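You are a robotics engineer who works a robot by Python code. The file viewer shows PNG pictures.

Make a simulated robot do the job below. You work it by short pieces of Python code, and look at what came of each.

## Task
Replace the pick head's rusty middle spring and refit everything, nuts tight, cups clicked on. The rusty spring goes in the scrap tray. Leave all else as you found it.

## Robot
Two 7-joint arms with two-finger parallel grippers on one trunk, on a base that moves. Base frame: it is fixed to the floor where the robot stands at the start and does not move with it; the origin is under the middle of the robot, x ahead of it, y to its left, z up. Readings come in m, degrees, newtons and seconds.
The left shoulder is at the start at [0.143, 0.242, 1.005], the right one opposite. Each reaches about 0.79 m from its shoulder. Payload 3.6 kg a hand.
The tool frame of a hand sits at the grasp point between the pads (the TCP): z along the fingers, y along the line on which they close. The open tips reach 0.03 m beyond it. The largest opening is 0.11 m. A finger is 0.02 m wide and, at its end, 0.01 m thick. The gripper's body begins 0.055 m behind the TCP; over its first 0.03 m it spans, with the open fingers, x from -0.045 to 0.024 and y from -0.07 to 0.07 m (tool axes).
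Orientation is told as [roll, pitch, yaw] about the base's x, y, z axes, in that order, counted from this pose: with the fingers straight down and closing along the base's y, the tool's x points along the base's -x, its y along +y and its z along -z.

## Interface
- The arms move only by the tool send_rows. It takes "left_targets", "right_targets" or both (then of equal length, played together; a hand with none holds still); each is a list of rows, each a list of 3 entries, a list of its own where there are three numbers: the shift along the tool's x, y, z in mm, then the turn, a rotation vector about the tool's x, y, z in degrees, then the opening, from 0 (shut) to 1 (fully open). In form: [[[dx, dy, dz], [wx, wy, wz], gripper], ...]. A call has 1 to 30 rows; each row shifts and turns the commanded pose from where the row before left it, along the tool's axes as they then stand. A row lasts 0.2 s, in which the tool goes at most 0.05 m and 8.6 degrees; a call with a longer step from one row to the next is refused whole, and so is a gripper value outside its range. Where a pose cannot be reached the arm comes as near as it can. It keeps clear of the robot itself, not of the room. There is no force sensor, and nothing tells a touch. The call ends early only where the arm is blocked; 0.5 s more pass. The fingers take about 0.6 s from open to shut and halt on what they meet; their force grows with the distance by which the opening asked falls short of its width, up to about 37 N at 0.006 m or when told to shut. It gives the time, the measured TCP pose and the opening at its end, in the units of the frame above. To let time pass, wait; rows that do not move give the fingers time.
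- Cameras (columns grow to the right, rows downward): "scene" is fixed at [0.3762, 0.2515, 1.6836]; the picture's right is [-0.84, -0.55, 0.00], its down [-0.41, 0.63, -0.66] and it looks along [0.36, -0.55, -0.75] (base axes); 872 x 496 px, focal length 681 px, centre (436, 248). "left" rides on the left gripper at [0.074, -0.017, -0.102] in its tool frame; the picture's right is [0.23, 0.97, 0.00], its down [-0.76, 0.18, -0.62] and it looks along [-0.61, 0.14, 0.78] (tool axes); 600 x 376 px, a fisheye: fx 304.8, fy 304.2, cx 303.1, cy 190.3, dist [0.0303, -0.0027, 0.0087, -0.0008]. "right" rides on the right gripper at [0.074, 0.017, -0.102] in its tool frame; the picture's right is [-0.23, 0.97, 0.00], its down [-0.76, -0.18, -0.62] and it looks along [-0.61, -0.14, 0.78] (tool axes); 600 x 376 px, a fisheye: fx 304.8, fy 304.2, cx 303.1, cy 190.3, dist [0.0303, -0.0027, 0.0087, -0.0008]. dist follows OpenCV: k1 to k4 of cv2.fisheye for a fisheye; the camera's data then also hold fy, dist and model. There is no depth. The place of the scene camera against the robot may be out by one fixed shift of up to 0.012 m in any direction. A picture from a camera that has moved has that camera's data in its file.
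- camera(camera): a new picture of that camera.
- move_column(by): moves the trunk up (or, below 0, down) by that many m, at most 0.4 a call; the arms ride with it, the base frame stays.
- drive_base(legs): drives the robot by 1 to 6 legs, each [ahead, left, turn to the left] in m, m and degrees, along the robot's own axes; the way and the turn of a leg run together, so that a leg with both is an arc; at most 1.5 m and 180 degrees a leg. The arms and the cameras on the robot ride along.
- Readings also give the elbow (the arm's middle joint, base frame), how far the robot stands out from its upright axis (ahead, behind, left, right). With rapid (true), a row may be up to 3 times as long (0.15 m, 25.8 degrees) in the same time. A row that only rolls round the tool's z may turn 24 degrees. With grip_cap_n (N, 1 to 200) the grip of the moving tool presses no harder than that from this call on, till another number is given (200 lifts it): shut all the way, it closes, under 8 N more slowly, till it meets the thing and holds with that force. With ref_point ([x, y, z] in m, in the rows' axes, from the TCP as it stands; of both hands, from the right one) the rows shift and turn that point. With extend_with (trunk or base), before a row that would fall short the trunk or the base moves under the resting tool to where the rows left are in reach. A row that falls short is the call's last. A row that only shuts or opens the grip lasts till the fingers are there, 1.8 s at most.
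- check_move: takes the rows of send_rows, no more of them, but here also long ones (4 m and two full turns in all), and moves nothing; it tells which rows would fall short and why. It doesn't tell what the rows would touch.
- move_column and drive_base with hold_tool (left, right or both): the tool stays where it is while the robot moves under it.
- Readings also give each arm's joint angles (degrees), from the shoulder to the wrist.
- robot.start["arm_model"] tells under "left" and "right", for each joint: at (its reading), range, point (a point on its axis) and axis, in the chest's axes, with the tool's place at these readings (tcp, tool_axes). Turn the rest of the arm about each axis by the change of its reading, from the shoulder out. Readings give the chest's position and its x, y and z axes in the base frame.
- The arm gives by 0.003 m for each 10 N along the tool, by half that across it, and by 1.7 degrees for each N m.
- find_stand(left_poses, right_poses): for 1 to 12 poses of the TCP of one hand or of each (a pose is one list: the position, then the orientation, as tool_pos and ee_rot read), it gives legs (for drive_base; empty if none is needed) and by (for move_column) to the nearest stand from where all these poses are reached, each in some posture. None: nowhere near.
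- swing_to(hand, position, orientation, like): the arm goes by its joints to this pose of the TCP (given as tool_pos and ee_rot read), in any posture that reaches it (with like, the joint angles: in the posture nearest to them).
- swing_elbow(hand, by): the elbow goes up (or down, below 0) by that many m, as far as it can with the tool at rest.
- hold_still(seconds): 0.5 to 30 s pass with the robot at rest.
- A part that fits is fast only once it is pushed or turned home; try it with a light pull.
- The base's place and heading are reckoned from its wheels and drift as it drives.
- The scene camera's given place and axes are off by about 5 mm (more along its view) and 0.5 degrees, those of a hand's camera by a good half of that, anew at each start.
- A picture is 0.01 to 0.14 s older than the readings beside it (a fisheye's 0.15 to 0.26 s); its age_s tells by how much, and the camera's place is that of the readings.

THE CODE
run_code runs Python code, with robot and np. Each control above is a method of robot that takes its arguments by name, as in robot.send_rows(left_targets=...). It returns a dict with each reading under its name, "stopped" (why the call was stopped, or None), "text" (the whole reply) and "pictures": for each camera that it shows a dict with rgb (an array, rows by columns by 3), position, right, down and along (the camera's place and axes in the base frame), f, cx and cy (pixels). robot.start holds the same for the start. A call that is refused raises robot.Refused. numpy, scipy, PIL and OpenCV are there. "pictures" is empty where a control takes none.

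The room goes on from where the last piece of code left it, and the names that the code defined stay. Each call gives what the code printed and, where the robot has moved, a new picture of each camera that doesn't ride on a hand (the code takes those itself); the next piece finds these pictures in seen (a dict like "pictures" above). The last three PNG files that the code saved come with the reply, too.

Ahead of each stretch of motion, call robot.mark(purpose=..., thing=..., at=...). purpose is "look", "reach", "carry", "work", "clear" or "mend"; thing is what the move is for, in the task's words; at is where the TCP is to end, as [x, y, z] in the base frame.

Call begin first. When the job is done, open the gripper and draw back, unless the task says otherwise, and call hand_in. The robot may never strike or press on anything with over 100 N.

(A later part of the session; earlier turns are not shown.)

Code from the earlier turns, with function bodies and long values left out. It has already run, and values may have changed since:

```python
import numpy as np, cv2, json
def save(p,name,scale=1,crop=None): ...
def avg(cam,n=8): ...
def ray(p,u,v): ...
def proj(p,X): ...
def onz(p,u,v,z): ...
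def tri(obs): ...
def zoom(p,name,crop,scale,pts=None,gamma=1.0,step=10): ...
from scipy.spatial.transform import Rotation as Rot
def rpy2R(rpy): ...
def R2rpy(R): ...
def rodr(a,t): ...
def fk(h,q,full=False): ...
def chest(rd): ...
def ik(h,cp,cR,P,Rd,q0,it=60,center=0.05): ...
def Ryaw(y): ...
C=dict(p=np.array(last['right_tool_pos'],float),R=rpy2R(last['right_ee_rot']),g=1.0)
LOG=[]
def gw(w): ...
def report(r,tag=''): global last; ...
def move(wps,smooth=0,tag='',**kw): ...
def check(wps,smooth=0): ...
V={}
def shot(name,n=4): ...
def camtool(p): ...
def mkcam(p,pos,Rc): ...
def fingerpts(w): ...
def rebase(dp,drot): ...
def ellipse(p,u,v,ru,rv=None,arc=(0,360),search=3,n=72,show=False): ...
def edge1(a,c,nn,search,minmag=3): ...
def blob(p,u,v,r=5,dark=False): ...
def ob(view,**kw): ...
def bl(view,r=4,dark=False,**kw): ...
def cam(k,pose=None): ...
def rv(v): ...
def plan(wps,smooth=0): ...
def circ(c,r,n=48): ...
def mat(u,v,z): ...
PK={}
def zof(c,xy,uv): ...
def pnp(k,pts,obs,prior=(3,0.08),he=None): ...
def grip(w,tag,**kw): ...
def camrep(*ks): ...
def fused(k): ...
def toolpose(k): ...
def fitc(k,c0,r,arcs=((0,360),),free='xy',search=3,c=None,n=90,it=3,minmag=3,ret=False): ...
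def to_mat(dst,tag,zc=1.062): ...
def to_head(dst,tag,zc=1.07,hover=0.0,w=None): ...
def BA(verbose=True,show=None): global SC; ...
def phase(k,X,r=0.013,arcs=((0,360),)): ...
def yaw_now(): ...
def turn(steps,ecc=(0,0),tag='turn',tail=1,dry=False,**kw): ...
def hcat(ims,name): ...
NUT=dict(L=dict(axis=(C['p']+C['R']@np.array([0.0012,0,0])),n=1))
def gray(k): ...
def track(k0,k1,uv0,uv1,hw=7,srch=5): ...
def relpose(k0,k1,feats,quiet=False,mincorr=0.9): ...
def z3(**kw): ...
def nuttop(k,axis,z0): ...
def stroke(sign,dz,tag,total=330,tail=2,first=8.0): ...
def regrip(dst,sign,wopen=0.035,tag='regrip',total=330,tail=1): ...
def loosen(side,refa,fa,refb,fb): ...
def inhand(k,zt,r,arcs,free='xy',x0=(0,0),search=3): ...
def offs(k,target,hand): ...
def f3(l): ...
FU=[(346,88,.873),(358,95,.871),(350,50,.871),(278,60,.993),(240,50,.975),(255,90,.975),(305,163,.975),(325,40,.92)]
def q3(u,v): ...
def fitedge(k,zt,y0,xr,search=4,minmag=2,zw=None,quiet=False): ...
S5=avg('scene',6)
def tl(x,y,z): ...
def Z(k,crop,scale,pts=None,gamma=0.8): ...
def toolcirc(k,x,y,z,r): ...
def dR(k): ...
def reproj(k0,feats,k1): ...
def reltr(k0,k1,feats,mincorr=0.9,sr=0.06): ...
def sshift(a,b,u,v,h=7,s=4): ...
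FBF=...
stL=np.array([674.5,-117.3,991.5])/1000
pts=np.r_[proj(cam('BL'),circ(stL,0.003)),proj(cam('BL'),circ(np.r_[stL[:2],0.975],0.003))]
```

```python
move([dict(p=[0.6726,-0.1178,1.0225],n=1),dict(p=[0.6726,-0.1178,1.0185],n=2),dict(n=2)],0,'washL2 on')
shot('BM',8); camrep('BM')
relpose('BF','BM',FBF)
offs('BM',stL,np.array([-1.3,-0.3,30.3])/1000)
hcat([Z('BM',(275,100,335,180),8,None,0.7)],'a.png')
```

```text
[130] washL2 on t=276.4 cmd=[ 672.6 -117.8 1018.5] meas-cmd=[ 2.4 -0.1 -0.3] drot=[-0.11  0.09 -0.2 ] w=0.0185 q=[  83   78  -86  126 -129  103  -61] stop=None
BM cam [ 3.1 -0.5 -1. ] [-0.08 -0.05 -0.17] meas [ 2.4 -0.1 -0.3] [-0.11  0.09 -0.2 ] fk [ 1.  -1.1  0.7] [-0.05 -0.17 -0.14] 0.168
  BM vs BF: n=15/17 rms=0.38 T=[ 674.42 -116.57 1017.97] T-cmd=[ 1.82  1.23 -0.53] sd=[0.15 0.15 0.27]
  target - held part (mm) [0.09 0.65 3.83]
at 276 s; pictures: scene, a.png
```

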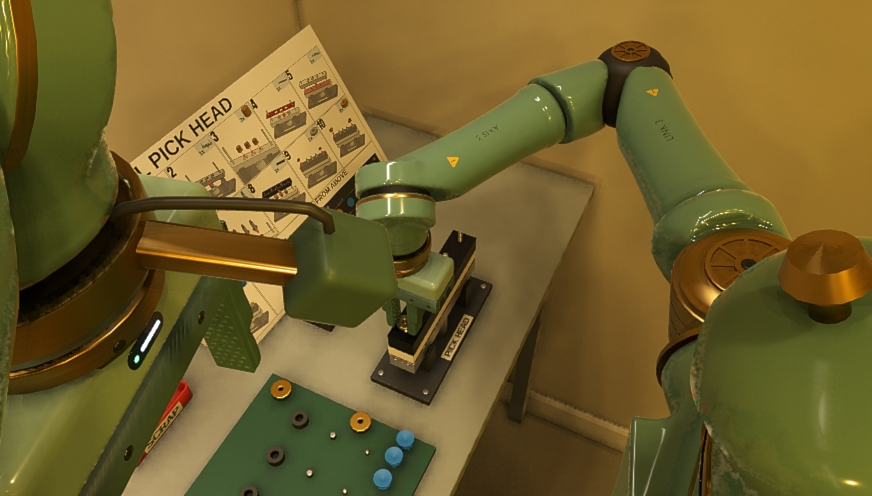

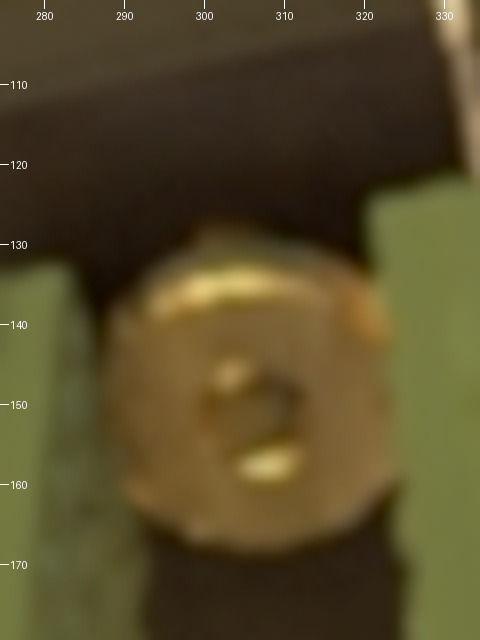

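```python
r=move([dict(p=[0.6724,-0.1174,1.0065],n=4),dict(n=1)],0,'washL2 down')
dz=r['right_tool_pos'][2]-C['p'][2]
shot('BN',4)
if dz<0.002:
    robot.mark(purpose='clear',thing='left washer',at=[0.674,-0.1165,1.0065])
    move([dict(w=0.029,n=1),dict(n=1)],0,'washL2 release')
    shot('BO',6); relpose('BF','BO',FBF)
    a=fitc('BO',[0.6745,-0.1175,0.979],0.01025,((60,300),),'xy',search=4)
    hcat([Z('BN',(275,100,335,180),8,None,0.7),Z('BO',(275,100,335,180),8,a['uv'],0.7)],'a.png')
```

```text
[131] washL2 down t=277.5 cmd=[ 672.4 -117.4 1006.5] meas-cmd=[ 2.5  1.5 -0.2] drot=[-0.21  0.07 -0.2 ] w=0.0185 q=[  81   77  -86  125 -130  101  -60] stop=None
[132] washL2 release t=278.3 cmd=[ 672.4 -117.4 1006.5] meas-cmd=[3.7 1.4 0.1] drot=[-0.21  0.07 -0.2 ] w=0.0292 q=[  81   77  -87  125 -130  101  -59] stop=None
  BO vs BF: n=16/17 rms=0.68 T=[ 674.25 -114.93 1006.41] T-cmd=[ 1.85  2.47 -0.09] sd=[0.12 0.15 0.26]
  BO circle W=[ 674.4 -118.   979. ] r=10.25 tool=[-2.93 -0.52 27.42] n=54/60 mad=0.16
at 278 s; pictures: scene, a.png
```

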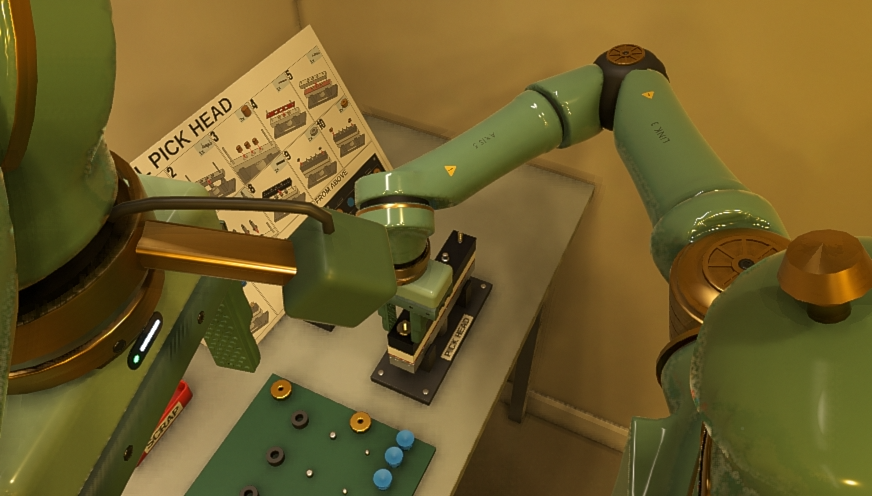

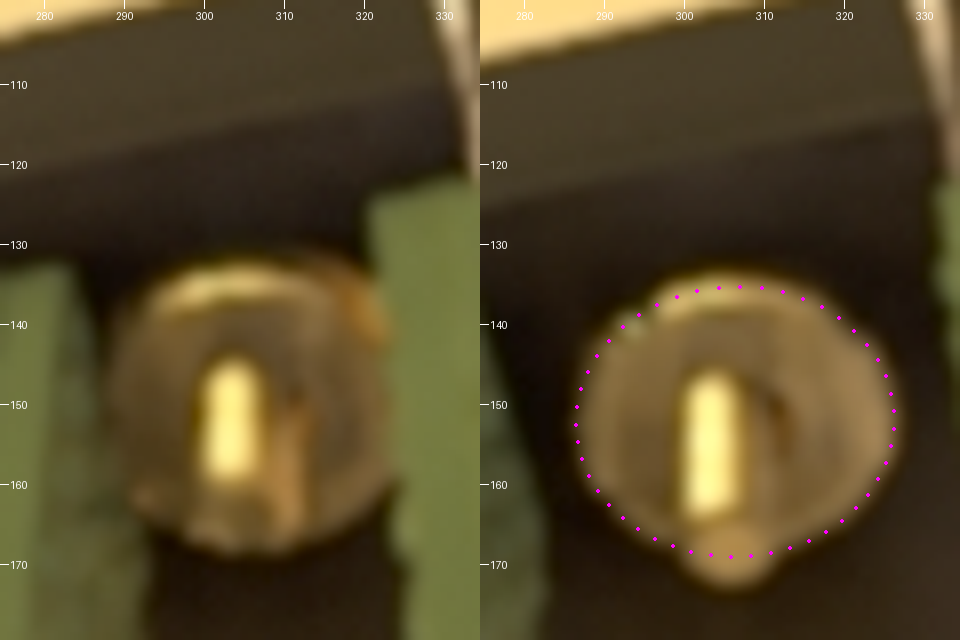

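```python
robot.mark(purpose='reach',thing='right washer',at=[0.5877,0.1264,0.9055])
p=PK['washR']+[-0.001,0,0]
move([dict(d=[0,0,0.022],n=1),dict(p=[0.666,-0.09,1.04],n=1),dict(p=[0.60,0.09,0.975],v=44),dict(p=p+[0,0,0.03],n=2),dict(p=p+[0,0,0.009],n=2),dict(n=2)],1,'washR2 hover')
shot('BP',8); camrep('BP')
Z('W2',(0,0,600,376),2,None,0.7).save('b.png')
f=fitc('BP',[0.5877,0.1264,0.8785],0.01025,((60,300),),'xy',search=4)
hcat([Z('BP',(265,100,345,180),8,f['uv'],0.7)],'a.png')
```

```text
[133] washR2 hover t=281.2 cmd=[585.2 126.5 914.3] meas-cmd=[ 2.7 -0.5 -2. ] drot=[-0.21  0.07 -0.2 ] w=0.0292 q=[  71   30  -92  113 -148  104  -24] stop=None
BP cam [ 3.5 -1.  -1.2] [-0.16 -0.03 -0.16] meas [ 2.7 -0.5 -2. ] [-0.21  0.07 -0.2 ] fk [ 0.7 -0.8 -1.2] [-0.18 -0.02 -0.27] 0.201
  BP circle W=[588.2 125.5 878.5] r=10.25 tool=[-0.7   0.29 34.3 ] n=60/60 mad=0.31
at 281 s; pictures: scene, b.png, a.png
```

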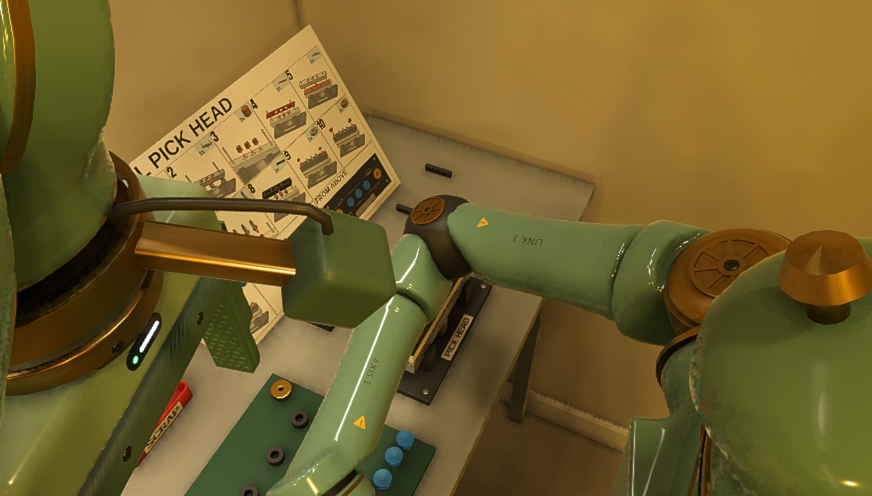

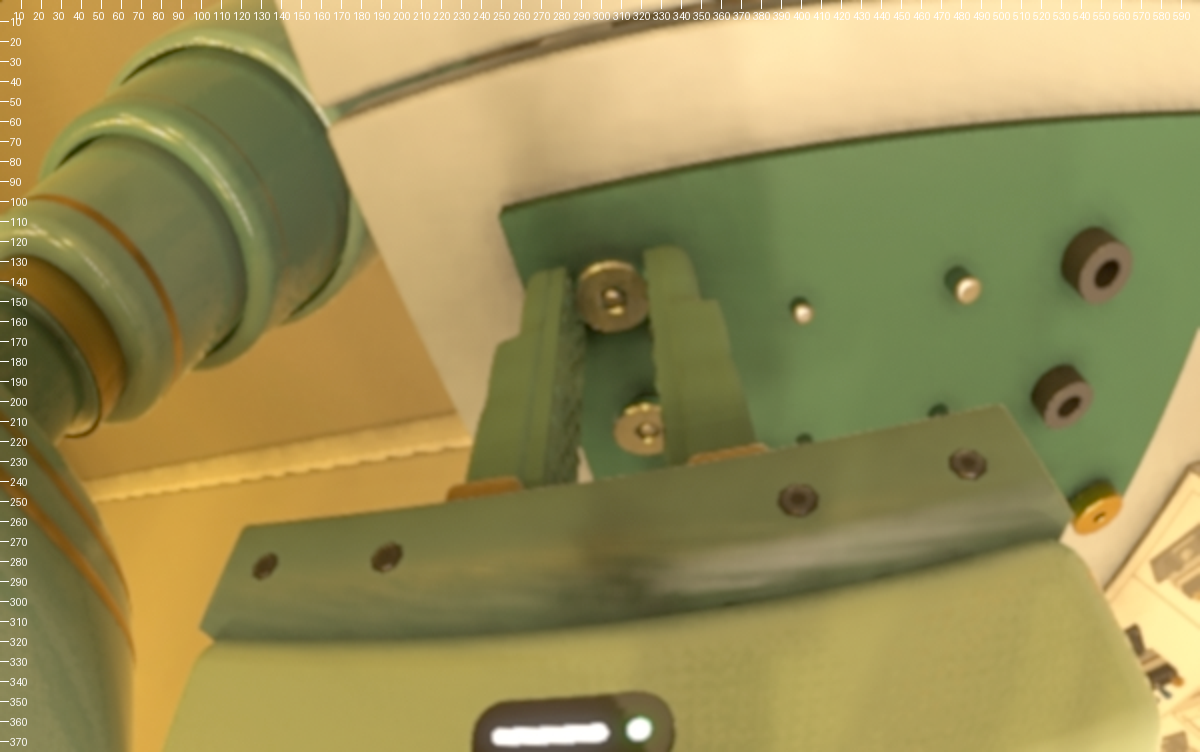

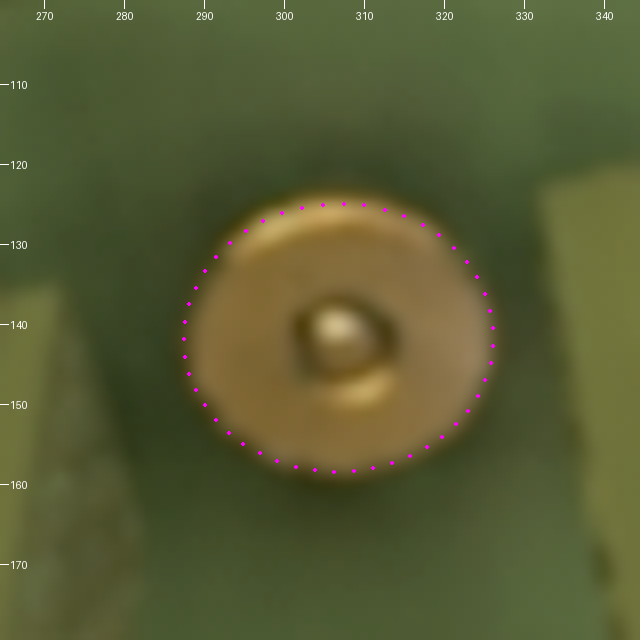

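```python
FW2=[(401,155,0.873),(483,144,.8755),(552,135,0.8785),(533,201,.8785),(251,104,.866),(400,72,.866),(530,58,.866),(549,257,0.8815),(163,58,0.8645),(545,118,0.87)]
relpose('W2','BP',FW2)
f=fitc('BP',[0.5877,0.1264,0.8785],0.01025,((60,300),),'xy',search=4)
T=toolpose('BP')[0]; d=np.r_[f['X'][:2],0.9055]-T; print(d*1000)
move([dict(d=d,n=2),dict(n=1)],0,'washR2 pre')
grip(0.012,'washR2 grip')
shot('BQ',6); relpose('W2','BQ',FW2)
ztR=(toolpose('BQ')[0][2]-0.8785)*1000; print(ztR)
f=inhand('BQ',ztR,0.01025,((120,240),),'xy',(0,0))
hcat([Z('BQ',(275,115,335,180),8,f['uv'],0.7),Z('W2',(275,115,335,180),8,None,0.7)],'a.png')
```

```text
BP vs W2: n=10/10 rms=0.69 T=[587.52 126.38 911.45] T-cmd=[ 2.29 -0.09 -2.8 ] sd=[0.17 0.16 0.33]
  BP circle W=[588.  126.4 878.5] r=10.25 tool=[ 0.14  0.38 32.95] n=60/60 mad=0.36
[ 0.4536  0.0468 -5.9543]
[134] washR2 pre t=281.9 cmd=[585.7 126.5 908.3] meas-cmd=[ 2.9 -0.4 -2.4] drot=[-0.21  0.07 -0.2 ] w=0.0292 q=[  70   29  -92  113 -148  103  -24] stop=None
[135] washR2 grip t=282.7 cmd=[585.7 126.5 908.3] meas-cmd=[ 2.6 -0.6 -2.6] drot=[-0.21  0.07 -0.3 ] w=0.0186 q=[  70   30  -92  113 -148  103  -24] stop=None
   shift in tool axes mm [-0.16 -0.32  0.2 ] cam [-0.17 -0.22  0.3 ]
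  BQ vs W2: n=10/10 rms=0.06 T=[587.81 125.93 905.97] T-cmd=[ 2.13 -0.59 -2.33] sd=[0.1  0.13 0.17]
27.465950316298947
  BQ circle W=[587.7 125.6 878.5] r=10.25 tool=[-0.18 -0.16 27.47] n=30/30 mad=0.13
at 283 s; pictures: scene, a.png
```

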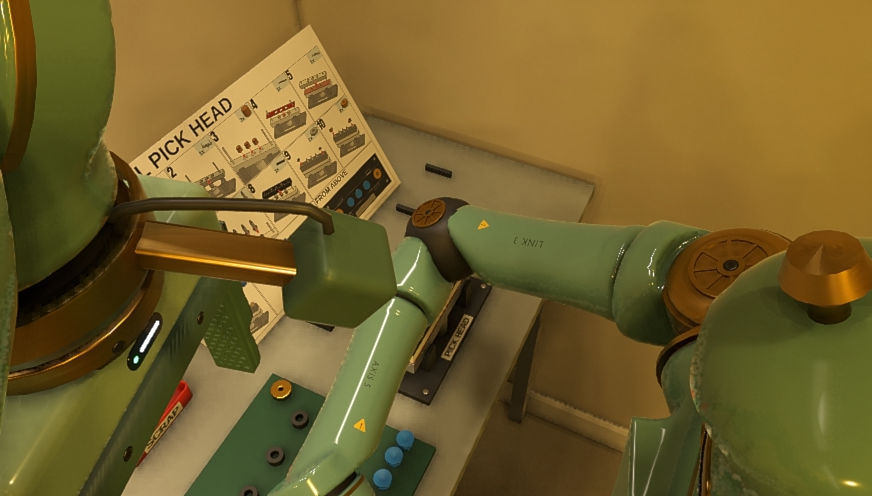

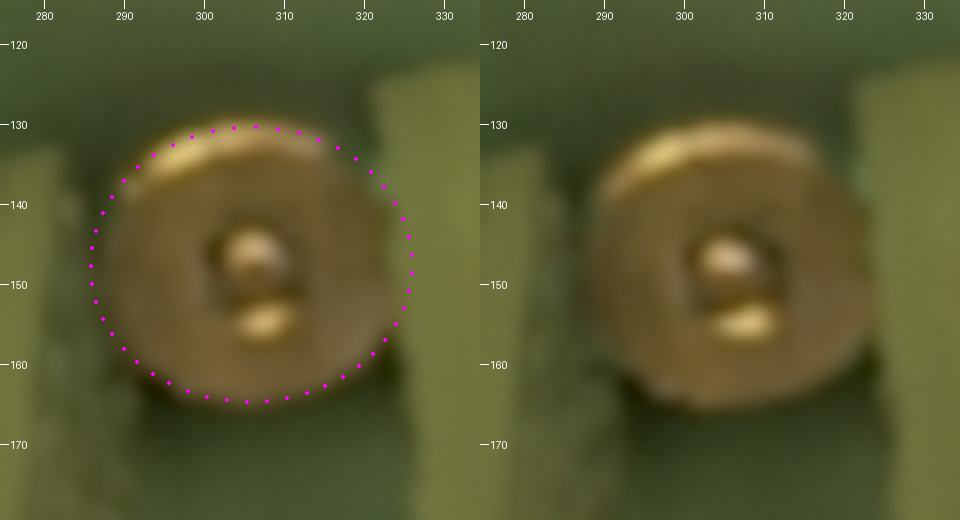

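```python
robot.mark(purpose='carry',thing='right washer',at=[0.694,-0.281,1.006])
move([dict(d=[0,0,0.010],n=1),dict(d=[0,0,0.03],n=1),dict(p=[0.62,0.03,1.02],v=42),dict(p=[0.665,-0.11,1.052],v=44),dict(p=[0.689,-0.26,1.052],v=42),dict(p=[0.6918,-0.2812,1.043],n=2),dict(p=[0.6918,-0.2812,1.0285],n=3),dict(n=3)],1,'washR2 over')
shot('BR',8); camrep('BR')
f=inhand('BR',ztR,0.01025,((120,240),),'xy',(0,0))
h=inhand('BR',ztR,0.0035,((0,360),),'xyr',(0,0),search=2)
Z('U',(0,0,600,376),2,[f[:2] for f in FU],0.7).save('b.png')
Z('BR',(0,0,600,376),2,None,0.7).save('c.png')
hcat([Z('BR',(275,100,335,180),8,None,0.7),Z('U3',(275,100,335,180),8,None,0.7)],'a.png')
```

```text
[136] washR2 over t=287.2 cmd=[ 691.8 -281.2 1028.5] meas-cmd=[ 2.6 -0.2 -0.9] drot=[-0.21  0.07 -0.3 ] w=0.0184 q=[  83   98  -86  113 -122   98  -91] stop=None
BR cam [ 3.  -1.1 -1.6] [-0.17 -0.03 -0.15] meas [ 2.6 -0.2 -0.9] [-0.21  0.07 -0.3 ] fk [ 1.4 -1.6  0.3] [-0.18 -0.05 -0.21] 0.2
  BR circle W=[ 693.9 -281.4  999.9] r=10.25 tool=[ 0.09 -0.17 27.47] n=28/30 mad=0.11
  BR circle W=[ 694.1 -281.7  999.9] r=3.31 tool=[-0.21  0.02 27.47] n=80/90 mad=0.28
at 287 s; pictures: scene, b.png, c.png, a.png
```

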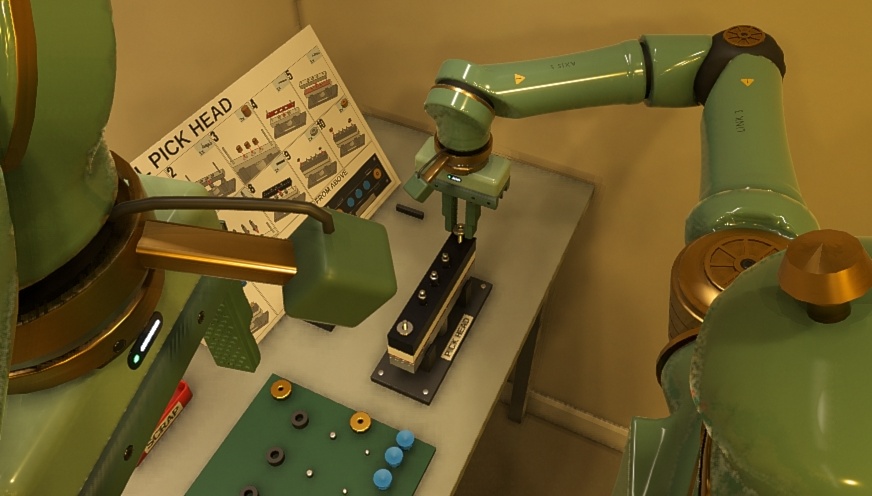

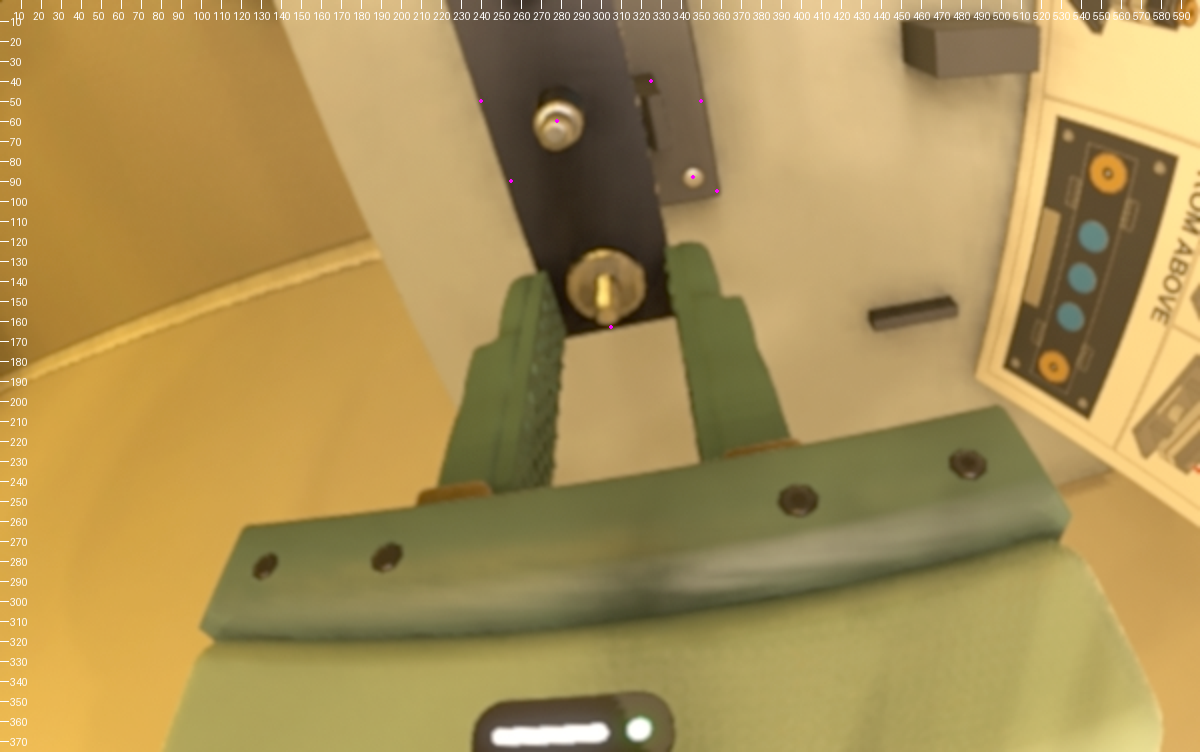

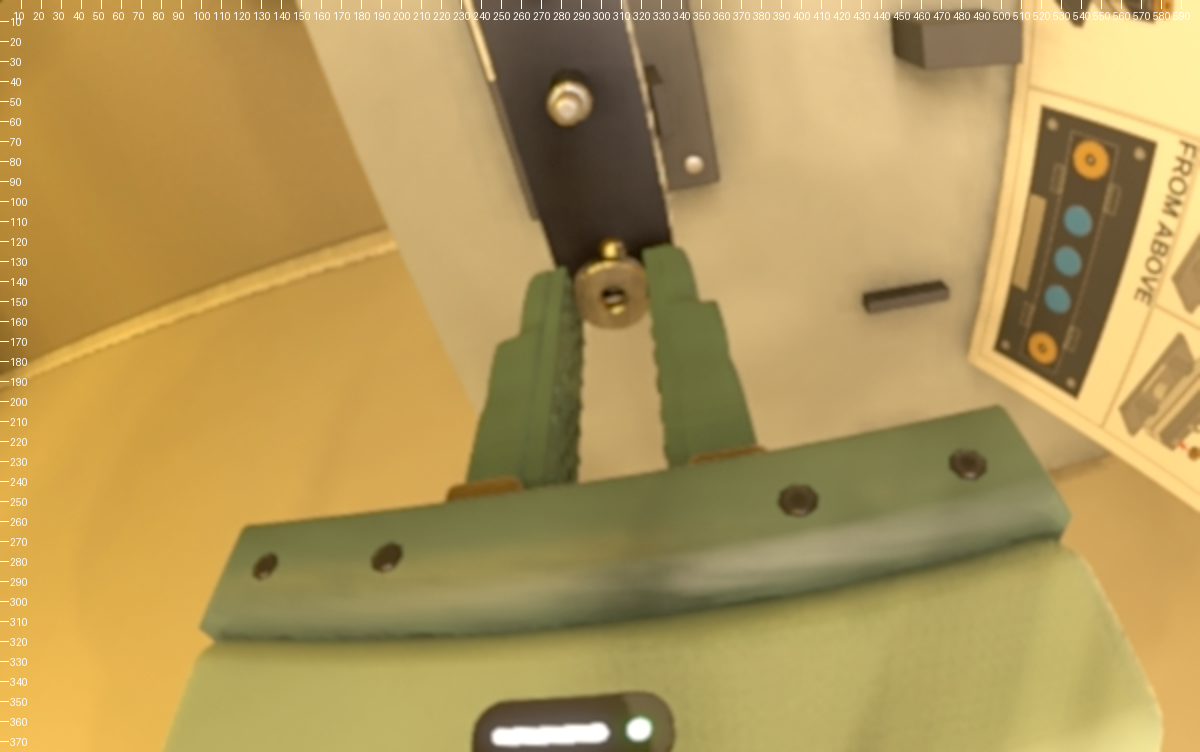

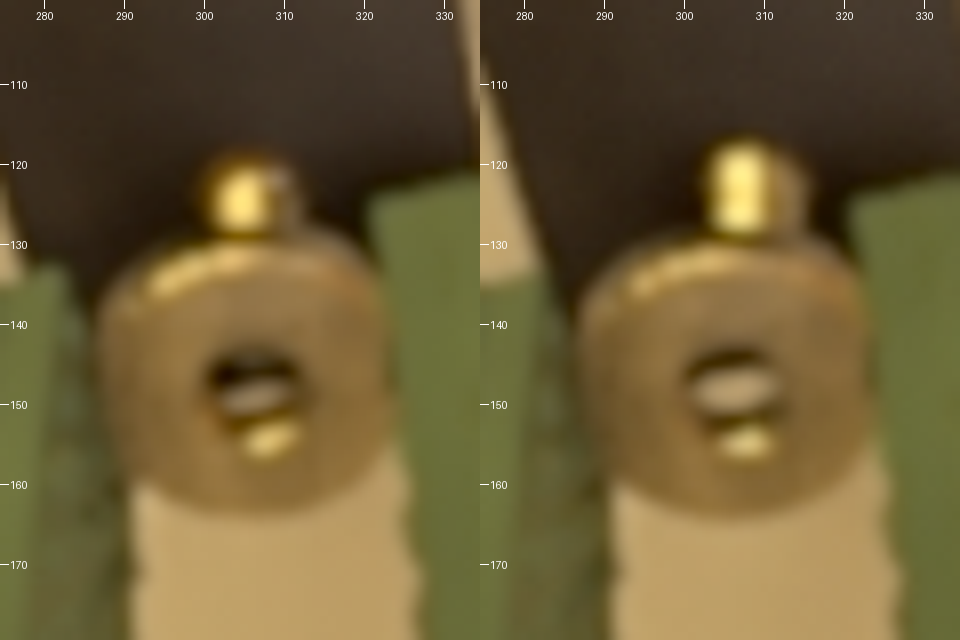

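```python
FUs=[(346,88,0.8726),(358,97,.871),(325,40,0.90),(350,50,.871),(452,22,.88),(469,37,.866),(435,158,0.873),(476,152,.873),(489,187,0.866),(553,86,0.90),(526,182,0.885),(540,138,0.89),(180,105,0.8645),(158,50,0.8645)]
relpose('U','BR',FUs); print(dR('BR'))
relpose('U','U3',FUs)
FU3=reproj('U',FUs,'U3'); relpose('U3','BR',FU3)
stR=np.array([694.5,-280.9,991.5])/1000
offs('BR',stR,np.array([0,-0.1,31.5])/1000)
s=avg('scene',8); V['sBR']=s
print([sshift(S5,s,u,v,h=4) for u,v in [(390,362),(412,371),(405,323)]])
ims=[]
for k in ['BR','U3']:
    pts=np.r_[proj(cam(k),circ(stR,0.003)),proj(cam(k),circ(np.r_[stR[:2],0.975],0.003))]
    ims.append(Z(k,(285,105,330,165),10,pts,0.7))
hcat(ims,'a.png')
```

```text
BR vs U: n=13/14 rms=0.21 T=[ 693.57 -280.37 1028.26] T-cmd=[ 1.77  0.83 -0.24] sd=[0.24 0.33 0.17]
[-0.14 -0.07 -0.26]
  U3 vs U: n=14/14 rms=0.27 T=[ 691.52 -279.66 1033.87] T-cmd=[ 0.    1.66 -0.33] sd=[0.26 0.31 0.18]
  BR vs U3: n=13/14 rms=0.08 T=[ 693.46 -280.19 1028.25] T-cmd=[ 1.66  1.01 -0.25] sd=[0.21 0.31 0.15]
  target - held part (mm) [ 1.1  -0.6  -5.25]
[(array([-0.25,  0.  ]), 0.992), (array([-0.25,  0.  ]), 0.99), (array([-4.   ,  3.625]), 0.582)]
at 287 s; pictures: a.png
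```

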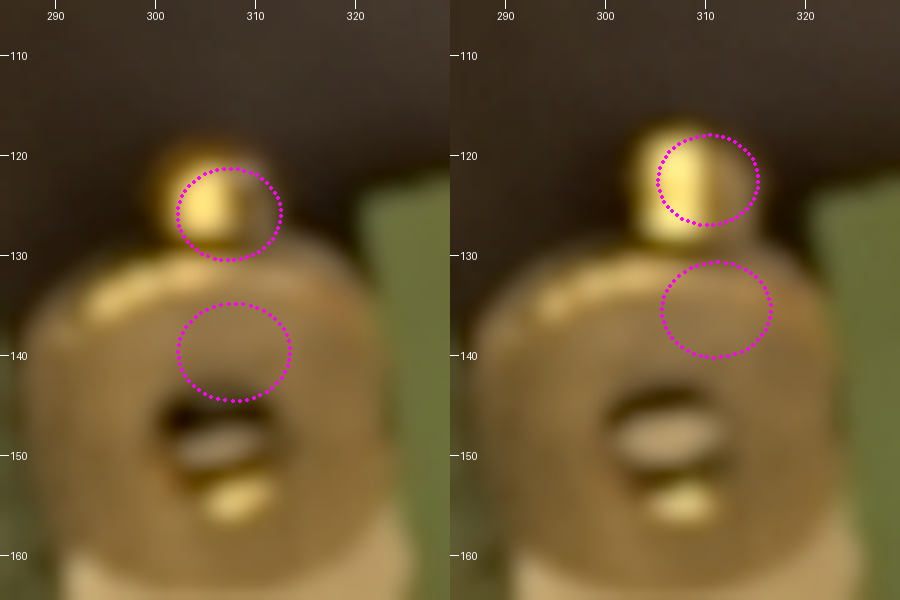

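```python
move([dict(p=[0.6925,-0.2816,1.0255],n=1),dict(n=2)],0,'washR2 align')
shot('BS',8); relpose('U3','BS',FU3)
stR=np.array([694.2,-280.9,991.5])/1000
offs('BS',stR,np.array([0,-0.1,31.5])/1000)
pts=np.r_[proj(cam('BS'),circ(stR,0.003)),proj(cam('BS'),circ(np.r_[stR[:2],0.975],0.003))]
hcat([Z('BS',(285,105,330,165),10,pts,0.7),Z('BS',(285,105,330,165),10,None,0.7)],'a.png')
```

```text
[137] washR2 align t=287.9 cmd=[ 692.5 -281.6 1025.5] meas-cmd=[ 2.7 -0.6 -0.6] drot=[-0.21  0.07 -0.3 ] w=0.0184 q=[  82   98  -86  113 -122   98  -91] stop=None
  BS vs U3: n=13/14 rms=0.11 T=[ 693.84 -280.44 1025.73] T-cmd=[1.34 1.16 0.23] sd=[0.22 0.32 0.16]
  target - held part (mm) [ 0.42 -0.35 -2.73]
at 288 s; pictures: scene, a.png
```

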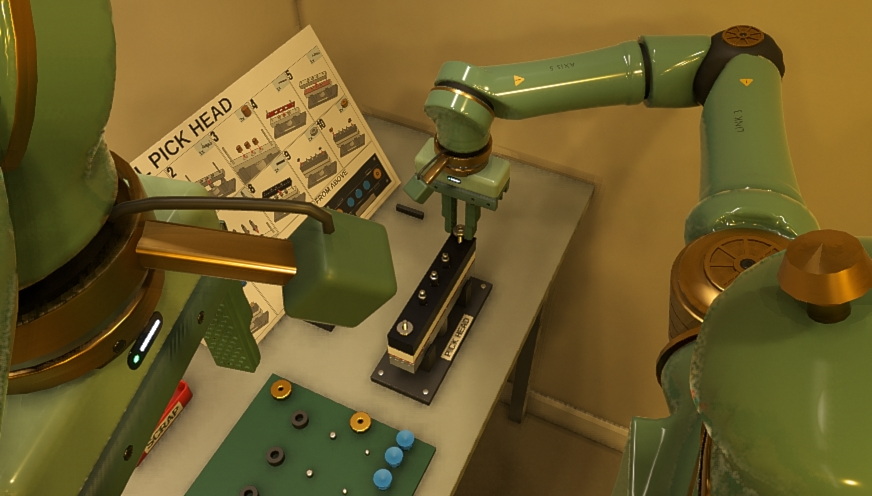

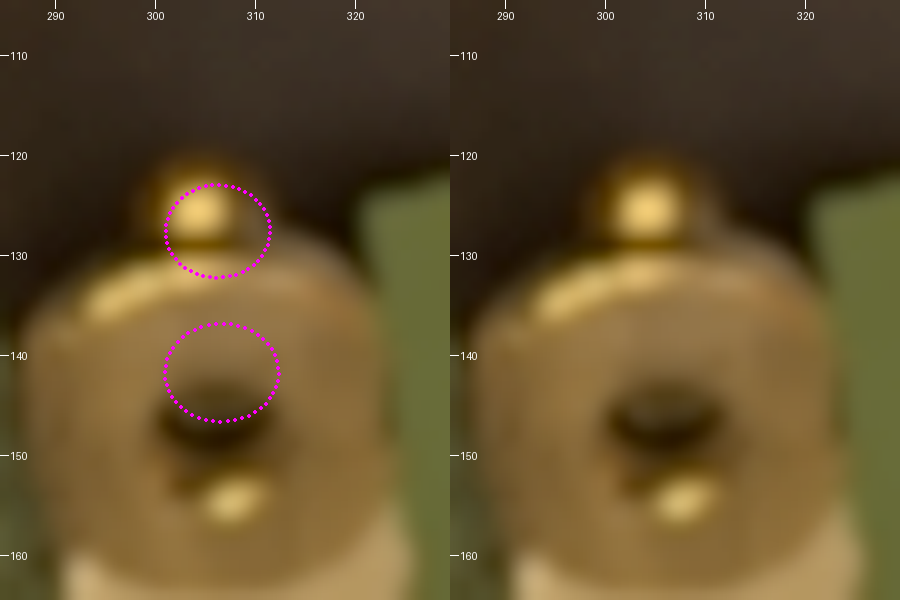

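```python
r=move([dict(p=[0.6926,-0.2817,1.0195],n=3),dict(n=2)],0,'washR2 on')
shot('BT',8); relpose('U3','BT',FU3)
offs('BT',stR,np.array([0,-0.1,31.5])/1000)
hcat([Z('BT',(285,115,330,175),10,None,0.7)],'a.png')
```

```text
[138] washR2 on t=289.0 cmd=[ 692.6 -281.7 1019.5] meas-cmd=[ 1.2 -0.4 -0.3] drot=[-0.21  0.07 -0.3 ] w=0.0184 q=[  82   98  -87  113 -122   96  -90] stop=None
  BT vs U3: n=13/14 rms=0.17 T=[ 694.66 -281.15 1020.68] T-cmd=[2.06 0.55 1.18] sd=[0.22 0.31 0.17]
  target - held part (mm) [-0.38  0.35  2.32]
at 289 s; pictures: scene, a.png
```

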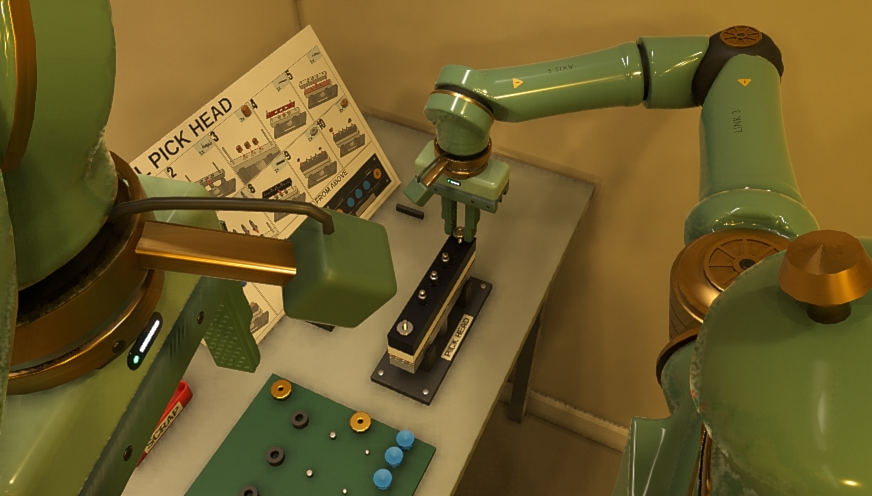

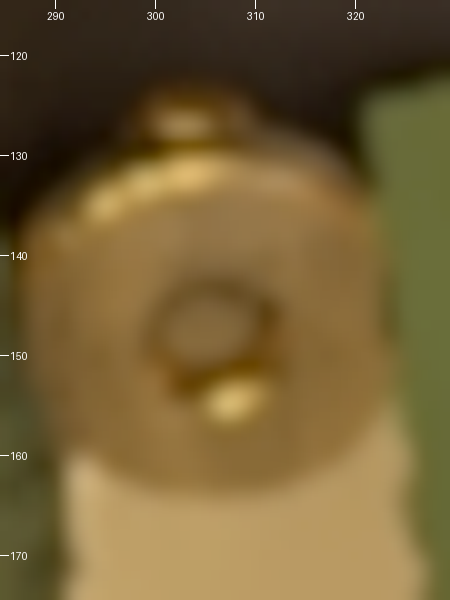

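```python
r=move([dict(p=[0.6923,-0.2815,1.0072],n=4),dict(n=1)],0,'washR2 down')
dz=r['right_tool_pos'][2]-C['p'][2]
shot('BU',4)
if dz<0.002:
    robot.mark(purpose='clear',thing='right washer',at=[0.694,-0.281,1.007])
    move([dict(w=0.029,n=1),dict(n=1)],0,'washR2 release')
    shot('BV',8); relpose('U','BV',FUs)
    a=fitc('BV',[0.6945,-0.281,0.979],0.01025,((60,300),),'xy',search=4)
    b=fitc('BV',[0.6945,-0.281,0.9915],0.003,((100,260),),'xy',search=3)
    hcat([Z('BU',(275,100,335,180),8,None,0.7),Z('BV',(275,100,335,180),8,np.r_[a['uv'],b['uv']],0.7)],'a.png')
```

```text
[139] washR2 down t=290.1 cmd=[ 692.3 -281.5 1007.2] meas-cmd=[ 2.9 -0.2  0.9] drot=[-0.2  -0.02 -0.3 ] w=0.0184 q=[  81   97  -88  113 -121   94  -89] stop=None
[140] washR2 release t=290.9 cmd=[ 692.3 -281.5 1007.2] meas-cmd=[ 3.1 -0.1  0.4] drot=[-0.21  0.07 -0.3 ] w=0.0293 q=[  81   97  -88  112 -121   93  -89] stop=None
  BV vs U: n=13/14 rms=0.12 T=[ 695.59 -280.66 1007.51] T-cmd=[3.29 0.84 0.31] sd=[0.18 0.27 0.15]
  BV circle W=[ 695.2 -281.7  979. ] r=10.25 tool=[-0.94 -0.44 28.52] n=51/60 mad=0.22
  BV circle W=[ 695.7 -282.4  991.5] r=3.00 tool=[-1.66 -0.08 16.02] n=33/40 mad=0.38
at 291 s; pictures: scene, a.png
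```

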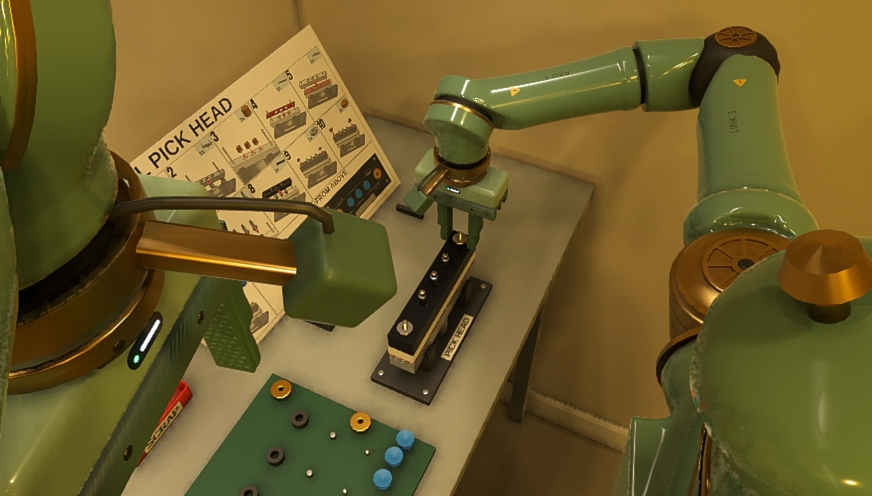

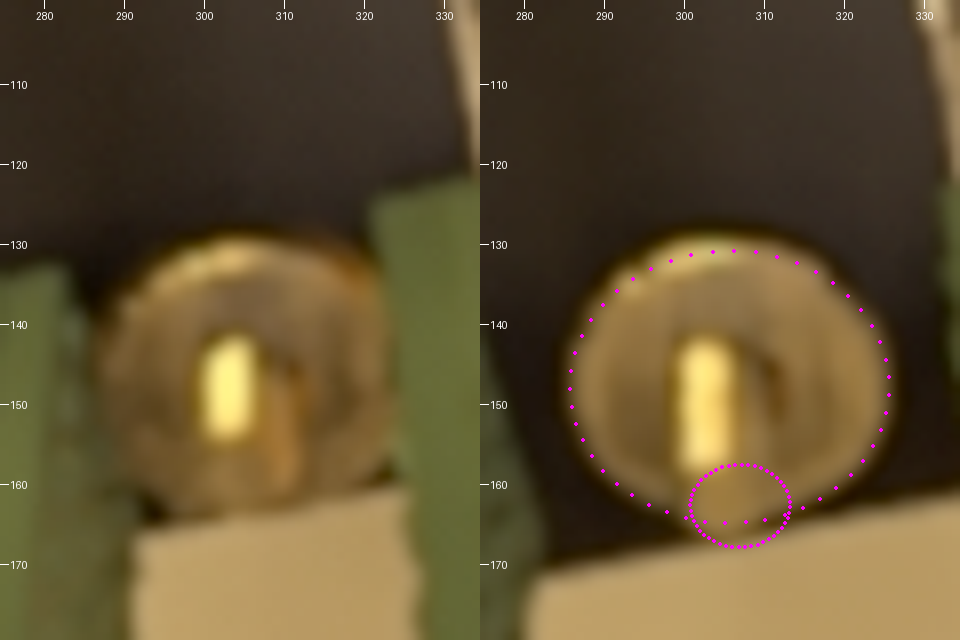

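```python
def yawof(R): return np.degrees(np.arctan2(R[1,1],R[0,1]))-90
i0=V['J']['log']; i1=V['T2']['log']
byl={}
for k,p_ in V.items():
    if isinstance(p_,dict) and 'log' in p_: byl.setdefault(p_['log'],[]).append(k)
for i in range(i0-1,i1+2):
    l=LOG[i]; dr=np.degrees(Rot.from_matrix(l['mR']@l['cR'].T).as_rotvec())
    print(i,l['tag'],l['t'],(l['cp']*1000).round(1),'yaw',round(((yawof(l['cR'])+180)%360)-180,1),((l['mp']-l['cp'])*1000).round(1),dr.round(1),l['w'],np.round(l['q']).astype(int),byl.get(i,''),[(toolpose(k)[0]*1000).round(1) for k in byl.get(i,[])])
print(NUT)
print(robot.start['arm_model']['right'])
```

```text
.8 0.4 0.3] [-0.2 -0.2 -0.3] 0.0351 [  78   77  -84  125 -130  101  165]  []
25 grip 59.8 [ 672.3 -118.6 1012.4] yaw 52.1 [0.7 0.1 0.3] [-0.2 -0.4 -0. ] 0.0262 [  78   78  -84  125 -130  101  165] ['L1a'] [array([ 673.3, -118. , 1011.5])]
26 L1 stroke 63.3 [ 672.3 -118.6 1012.4] yaw 22.1 [1.5 0.6 0.3] [ 0.  -0.1  0.2] 0.0262 [ 104   77 -110  125 -124   94 -162] ['L1b'] [array([ 674.1, -117.9, 1012.6])]
27 L2 rewind 67.2 [ 672.3 -118.6 1013.3] yaw 52.1 [ 0.7 -0.1 -0.5] [-0.1 -0.   0.1] 0.0348 [  77   77  -82  125 -130  102  164]  []
28 grip 67.7 [ 672.3 -118.6 1013.3] yaw 52.1 [ 1.1 -0.2 -0.5] [-0.2  0.1  0.1] 0.026 [  82   77  -87  125 -129  101  165] ['L2a'] [array([ 673.9, -117.6, 1013.1])]
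29 L2 stroke 71.2 [ 672.3 -118.6 1013.3] yaw 22.1 [1.4 1.3 0.4] [ 0.1 -0.1  0. ] 0.026 [ 103   77 -110  125 -124   94 -161] ['L2b'] [array([ 673.8, -117.7, 1014.4])]
30 pull test 71.8 [ 672.3 -118.6 1016.3] yaw 22.1 [ 1.8  1.4 -2.6] [ 0.1 -0.1 -0.2] 0.026 [ 103   77 -110  125 -124   94 -161] ['L2c'] [array([ 674. , -117.7, 1014.4])]
31 L3 rewind 75.7 [ 672.3 -118.6 1014.3] yaw 52.1 [2.1 0.8 0.2] [ 0.2 -0.1 -0.3] 0.0353 [  81   78  -85  125 -129  101  165]  []
32 grip 76.3 [ 672.3 -118.6 1014.3] yaw 52.1 [1.6 0.4 0.4] [ 0.  -0.1 -0.1] 0.0264 [  81   78  -85  125 -129  101  165] ['L3a'] [array([ 673.5, -118.1, 1014.1])]
33 L3 stroke 80.0 [ 672.3 -118.6 1017.3] yaw 22.1 [ 0.   0.4 -1.1] [ 0.  -0.1 -0. ] 0.0264 [ 101   77 -108  125 -125   95 -162] ['L3b'] [array([ 673.6, -117.8, 1015.6])]
34 L4 rewind 84.0 [ 672.3 -118.6 1015.2] yaw 52.1 [1.2 1.2 1.1] [-0.  -0.2 -0.2] 0.0353 [  79   77  -83  125 -130  102  164]  []
35 grip 84.6 [ 672.3 -118.6 1015.2] yaw 52.1 [0.9 1.3 1.1] [-0.1 -0.2 -0. ] 0.0261 [  79   77  -83  125 -130  102  165] ['L4a'] [array([ 673.8, -117.6, 1015.3])]
36 L4 stroke 88.1 [ 672.3 -118.6 1018.2] yaw 22.1 [0.7 0.4 0.6] [ 0.1 -0.4  0.1] 0.0261 [ 102   77 -108  126 -125   96 -162] ['L4b'] [array([ 673.3, -118.2, 1018.8])]
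37 nutL lift 89.5 [ 672.3 -118.6 1048.2] yaw 22.1 [0.2 1.7 0. ] [-0.  -0.2 -0. ] 0.0261 [ 105   78 -106  126 -123  101 -164] ['L5'] [array([ 672. , -117.4, 1048.2])]
38 nutL above mat 92.0 [681.4 -23.8 911. ] yaw 7.1 [2.7 2.6 0.2] [-0.1 -0.2 -0. ] 0.0261 [  86   55 -109  112 -129   81 -128] ['M'] [array([683.6, -21.8, 911.2])]
39 nutL down 93.3 [681.4 -23.8 897.5] yaw 7.1 [2.5 1.7 2.2] [-0.2 -0.1 -0. ] 0.0261 [  84   54 -109  111 -130   79 -127] ['M2'] [array([682.9, -21.8, 898.9])]
40 release nutL 93.9 [681.4 -23.8 897.5] yaw 7.1 [0.9 2.3 0.6] [-0.1 -0.1  0.1] 0.0342 [  84   54 -109  111 -130   79 -127] ['M3'] [array([682.9, -21. , 897.8])]
41 washL hover 98.0 [ 673.  -118.5 1014. ] yaw -82.9 [0.8 1.6 1.1] [ 0.1 -0.1  0.2] 0.029 [  91   78  -96  125 -127   98  -58] ['N'] [array([ 673.7, -116.8, 1013.9])]
42 washL pre 98.7 [ 673.2 -119.9 1004.8] yaw -82.9 [1.2 1.3 1.2] [ 0.1 -0.1  0.2] 0.0292 [  90   78  -97  125 -127   97  -58] ['N1'] [array([ 674.7, -118.3, 1008.5])]
43 washL grip 99.5 [ 673.2 -119.9 1004.8] yaw -82.9 [0.8 1.  1.2] [0.1 0.  0.2] 0.0187 [  90   78  -97  125 -127   97  -58] ['N2'] [array([ 674.4, -118.5, 1006.8])]
44 washL lift 101.0 [ 673.2 -119.9 1030.8] yaw -82.9 [1.3 1.1 1.4] [ 0.1 -0.1  0.2] 0.0183 [  93   78  -95  126 -126  102  -61] ['N3'] [array([ 674. , -119.3, 1031.8])]
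45 pegA hover 104.3 [591.8  78.8 936. ] yaw -82.9 [ 1.5  0.8 -1.2] [ 0.1 -0.1  0.2] 0.0183 [  79   39  -99  121 -140   96  -21] ['O'] [array([593.9,  79. , 935. ])]
46 pegA near 105.8 [591.7  79.5 913. ] yaw -82.9 [ 1.4  1.  -0.5] [ 0.1 -0.1  0.2] 0.0183 [  77   38 -100  119 -142   94  -20] ['O1'] [array([593.2,  79.9, 912.6])]
47 pegA on 106.9 [592.2  79.4 905.5] yaw -82.9 [ 0.4 -0.5  0.3] [ 0.1 -0.1  0.2] 0.0183 [  76   38 -101  118 -142   93  -20] ['O2'] [array([593.3,  79.5, 906. ])]
48 release washL 107.5 [592.2  79.4 905.5] yaw -82.9 [ 0.7 -0.3 -0.2] [ 0.2 -0.2  0.3] 0.0285 [  76   38 -101  118 -142   93  -20] ['O3'] [array([593.7,  79.7, 905.3])]
49 nutR hover 113.0 [ 693.2 -279.7 1042. ] yaw 117.1 [2.  1.3 1.5] [-0.  -0.1 -0.1] 0.0374 [  80   98  -82  114 -122  100   68] ['P'] [array([ 694.5, -279.3, 1043. ])]
50 nutR pre 116.2 [ 692.9 -279.7 1012. ] yaw 22.1 [ 1.6  1.5 -0.8] [-0.1 -0.1 -0. ] 0.0374 [  81   97  -87  113 -121   94  166] ['Q'] [array([ 694.8, -277.7, 1011.4])]
51 nutR grip 116.8 [ 692.9 -279.7 1012. ] yaw 22.1 [ 1.3 -0.5  0.7] [-0.1 -0.  -0.3] 0.0262 [  81   97  -87  113 -121   94  166] ['R0a'] [array([ 695.6, -279.4, 1012.2])]
52 centre 117.4 [ 693.4 -280.9 1012. ] yaw 26.1 [0.9 0.8 0.7] [-0.1 -0.2 -0.3] 0.0262 [  80   97  -87  113 -121   94  162]  []
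53 R0 stroke 120.8 [ 693.5 -281.4 1012. ] yaw -7.9 [2.1 0.3 1. ] [ 0.1 -0.   0.1] 0.0262 [  60   98  -69  113 -118   90 -163] ['R0b'] [array([ 695.8, -280.2, 1012.9])]
54 R1 rewind 124.9 [ 692.6 -281.3 1012.9] yaw 22.1 [2.8 0.5 0.1] [-0.1 -0.  -0.2] 0.0353 [  76   97  -82  113 -120   94  166]  []
55 grip 125.5 [ 692.6 -281.3 1012.9] yaw 22.1 [ 1.1  0.6 -0.1] [-0.2  0.  -0.1] 0.0262 [  76   98  -82  113 -120   94  166] ['R1a'] [array([ 695.3, -279.9, 1013. ])]
56 R1 stroke 129.2 [ 692.6 -281.3 1015.9] yaw -7.9 [ 3.  -0.4 -2.2] [-0.2 -0.1  0.1] 0.0262 [  60   98  -68  113 -118   91 -163] ['R1b'] [array([ 695.5, -280.9, 1013.7])]
57 R2 rewind 133.1 [ 692.6 -281.3 1013.8] yaw 22.1 [ 2.4 -0.3 -0.2] [-0.3 -0.1 -0.2] 0.0351 [  79   97  -85  113 -121   94  166]  []
58 grip 133.7 [ 692.6 -281.3 1013.8] yaw 22.1 [ 2.5 -0.5 -0.3] [-0.4 -0.1 -0.1] 0.0262 [  79   97  -85  113 -121   94  166] ['R2a'] [array([ 695.5, -280.2, 1014.8])]
59 R2 stroke 137.1 [ 692.6 -281.3 1016.8] yaw -7.9 [ 2.3 -0.5 -0.2] [-0.  -0.1 -0.1] 0.0262 [  59   98  -67  113 -118   91 -163] ['R2b'] [array([ 695.2, -280.3, 1016.6])]
60 R3 rewind 141.2 [ 692.6 -281.3 1014.8] yaw 22.1 [ 1.1 -0.4  0.1] [-0.1 -0.  -0.1] 0.0349 [  76   98  -82  113 -121   94  166]  []
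61 grip 142.3 [ 692.6 -281.3 1014.8] yaw 22.1 [ 1.6 -0.2  0.2] [-0.2  0.  -0.3] 0.0261 [  76   98  -82  113 -121   94  166] ['R3a'] [array([ 695.5, -280.4, 1015.5])]
62 R3 stroke 145.8 [ 692.6 -281.3 1017.8] yaw -7.9 [ 2.4  1.9 -1.9] [-0.  -0.1 -0.1] 0.0261 [  62   98  -70  113 -118   91 -163] ['R3b'] [array([ 695.4, -280.7, 1016.7])]
63 R4 rewind 149.8 [ 692.6 -281.3 1015.7] yaw 22.1 [ 1.   1.5 -1.5] [-0.3 -0.1 -0. ] 0.0353 [  78   98  -84  113 -121   94  166]  []
64 grip 150.4 [ 692.6 -281.3 1015.7] yaw 22.1 [ 1.5  1.1 -1.7] [-0.3 -0.1 -0. ] 0.026 [  78   98  -84  113 -121   94  166] ['R4a'] [array([ 695.4, -280.2, 1015.4])]
65 R4 stroke 153.9 [ 692.6 -281.3 1018.7] yaw -7.9 [ 1.4 -0.1  0.6] [-0.4 -0.4 -0.1] 0.026 [  61   98  -68  113 -118   91 -163] ['R4b'] [array([ 695.3, -280.1, 1018.9])]
66 nutR down 159.0 [797.7  -2.5 898. ] yaw 7.1 [1.8 0.8 0.9] [-0.2 -0.  -0.2] 0.026 [  70   43  -81   80 -135   94 -157] ['T'] [array([799.6,  -2.2, 897.6])]
67 release nutR 159.6 [797.7  -2.5 898. ] yaw 7.1 [3.1 0.6 0.2] [-0.1 -0.  -0.2] 0.034 [  70   43  -81   80 -135   94 -157] ['T2'] [array([800.6,  -1.8, 897.7])]
68 washR hover 163.9 [ 693.3 -281.1 1014.2] yaw -82.9 [ 1.9  0.6 -1. ] [-0.1  0.1 -0.1] 0.0289 [  69   97  -77  112 -119   92  -88] ['U'] [array([ 696.3, -280.2, 1012.6])]
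{'L': {'axis': array([ 0.6723, -0.1186,  1.0115]), 'n': 5}, 'R': {'axis': array([ 0.6926, -0.2813,  1.012 ]), 'n': 5}}
{'at': [148.0, 55.0, -71.04, 123.85, -103.34, 152.0, -159.2], 'range': [[-66.0, 170.0], [-23.0, 147.0], [-147.0, 147.0], [2.0, 144.0], [-164.0, 164.0], [-164.0, 164.0], [-172.0, 172.0]], 'point': [[0.0193, -0.1736, 0.0001], [0.0193, -0.2416, 0.0001], [0.0477, -0.3183, 0.0457], [0.1179, -0.4813, 0.1762], [0.1222, -0.4088, 0.2399], [0.1109, -0.2312, 0.3217], [0.1299, -0.2312, 0.2701]], 'axis': [[0.0, -1.0, 0.0001], [0.8484, -0.0001, -0.5293], [0.3036, -0.8191, 0.4867], [-0.9433, -0.1863, 0.2748], [-0.0575, 0.9068, 0.4176], [-0.1158, 0.8094, -0.5758], [0.3455, -0.0002, -0.9384]], 'slides': [False, False, False, False, False, False, False], 'tcp': [0.1766, -0.2312, 0.1434], 'tool_axes': [[-0.9384, -0.0001, -0.3455], [-0.0001, 1.0, -0.0002], [0.3455, -0.0002, -0.9384]]}
at 291 s; pictures: none, as the robot has not moved
```

```python
hcat([Z(k,(255,70,355,200),3,None,0.7) for k in ['K2','K4','L4b','L5']],'a.png')
hcat([Z(k,(0,0,600,376),1,None,0.7) for k in ['M3','T2']],'b.png')
hcat([Z(k,(0,0,600,376),1,None,0.7) for k in ['K4','R0a']],'c.png')
```

```text
at 291 s; pictures: a.png, b.png, c.png
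```

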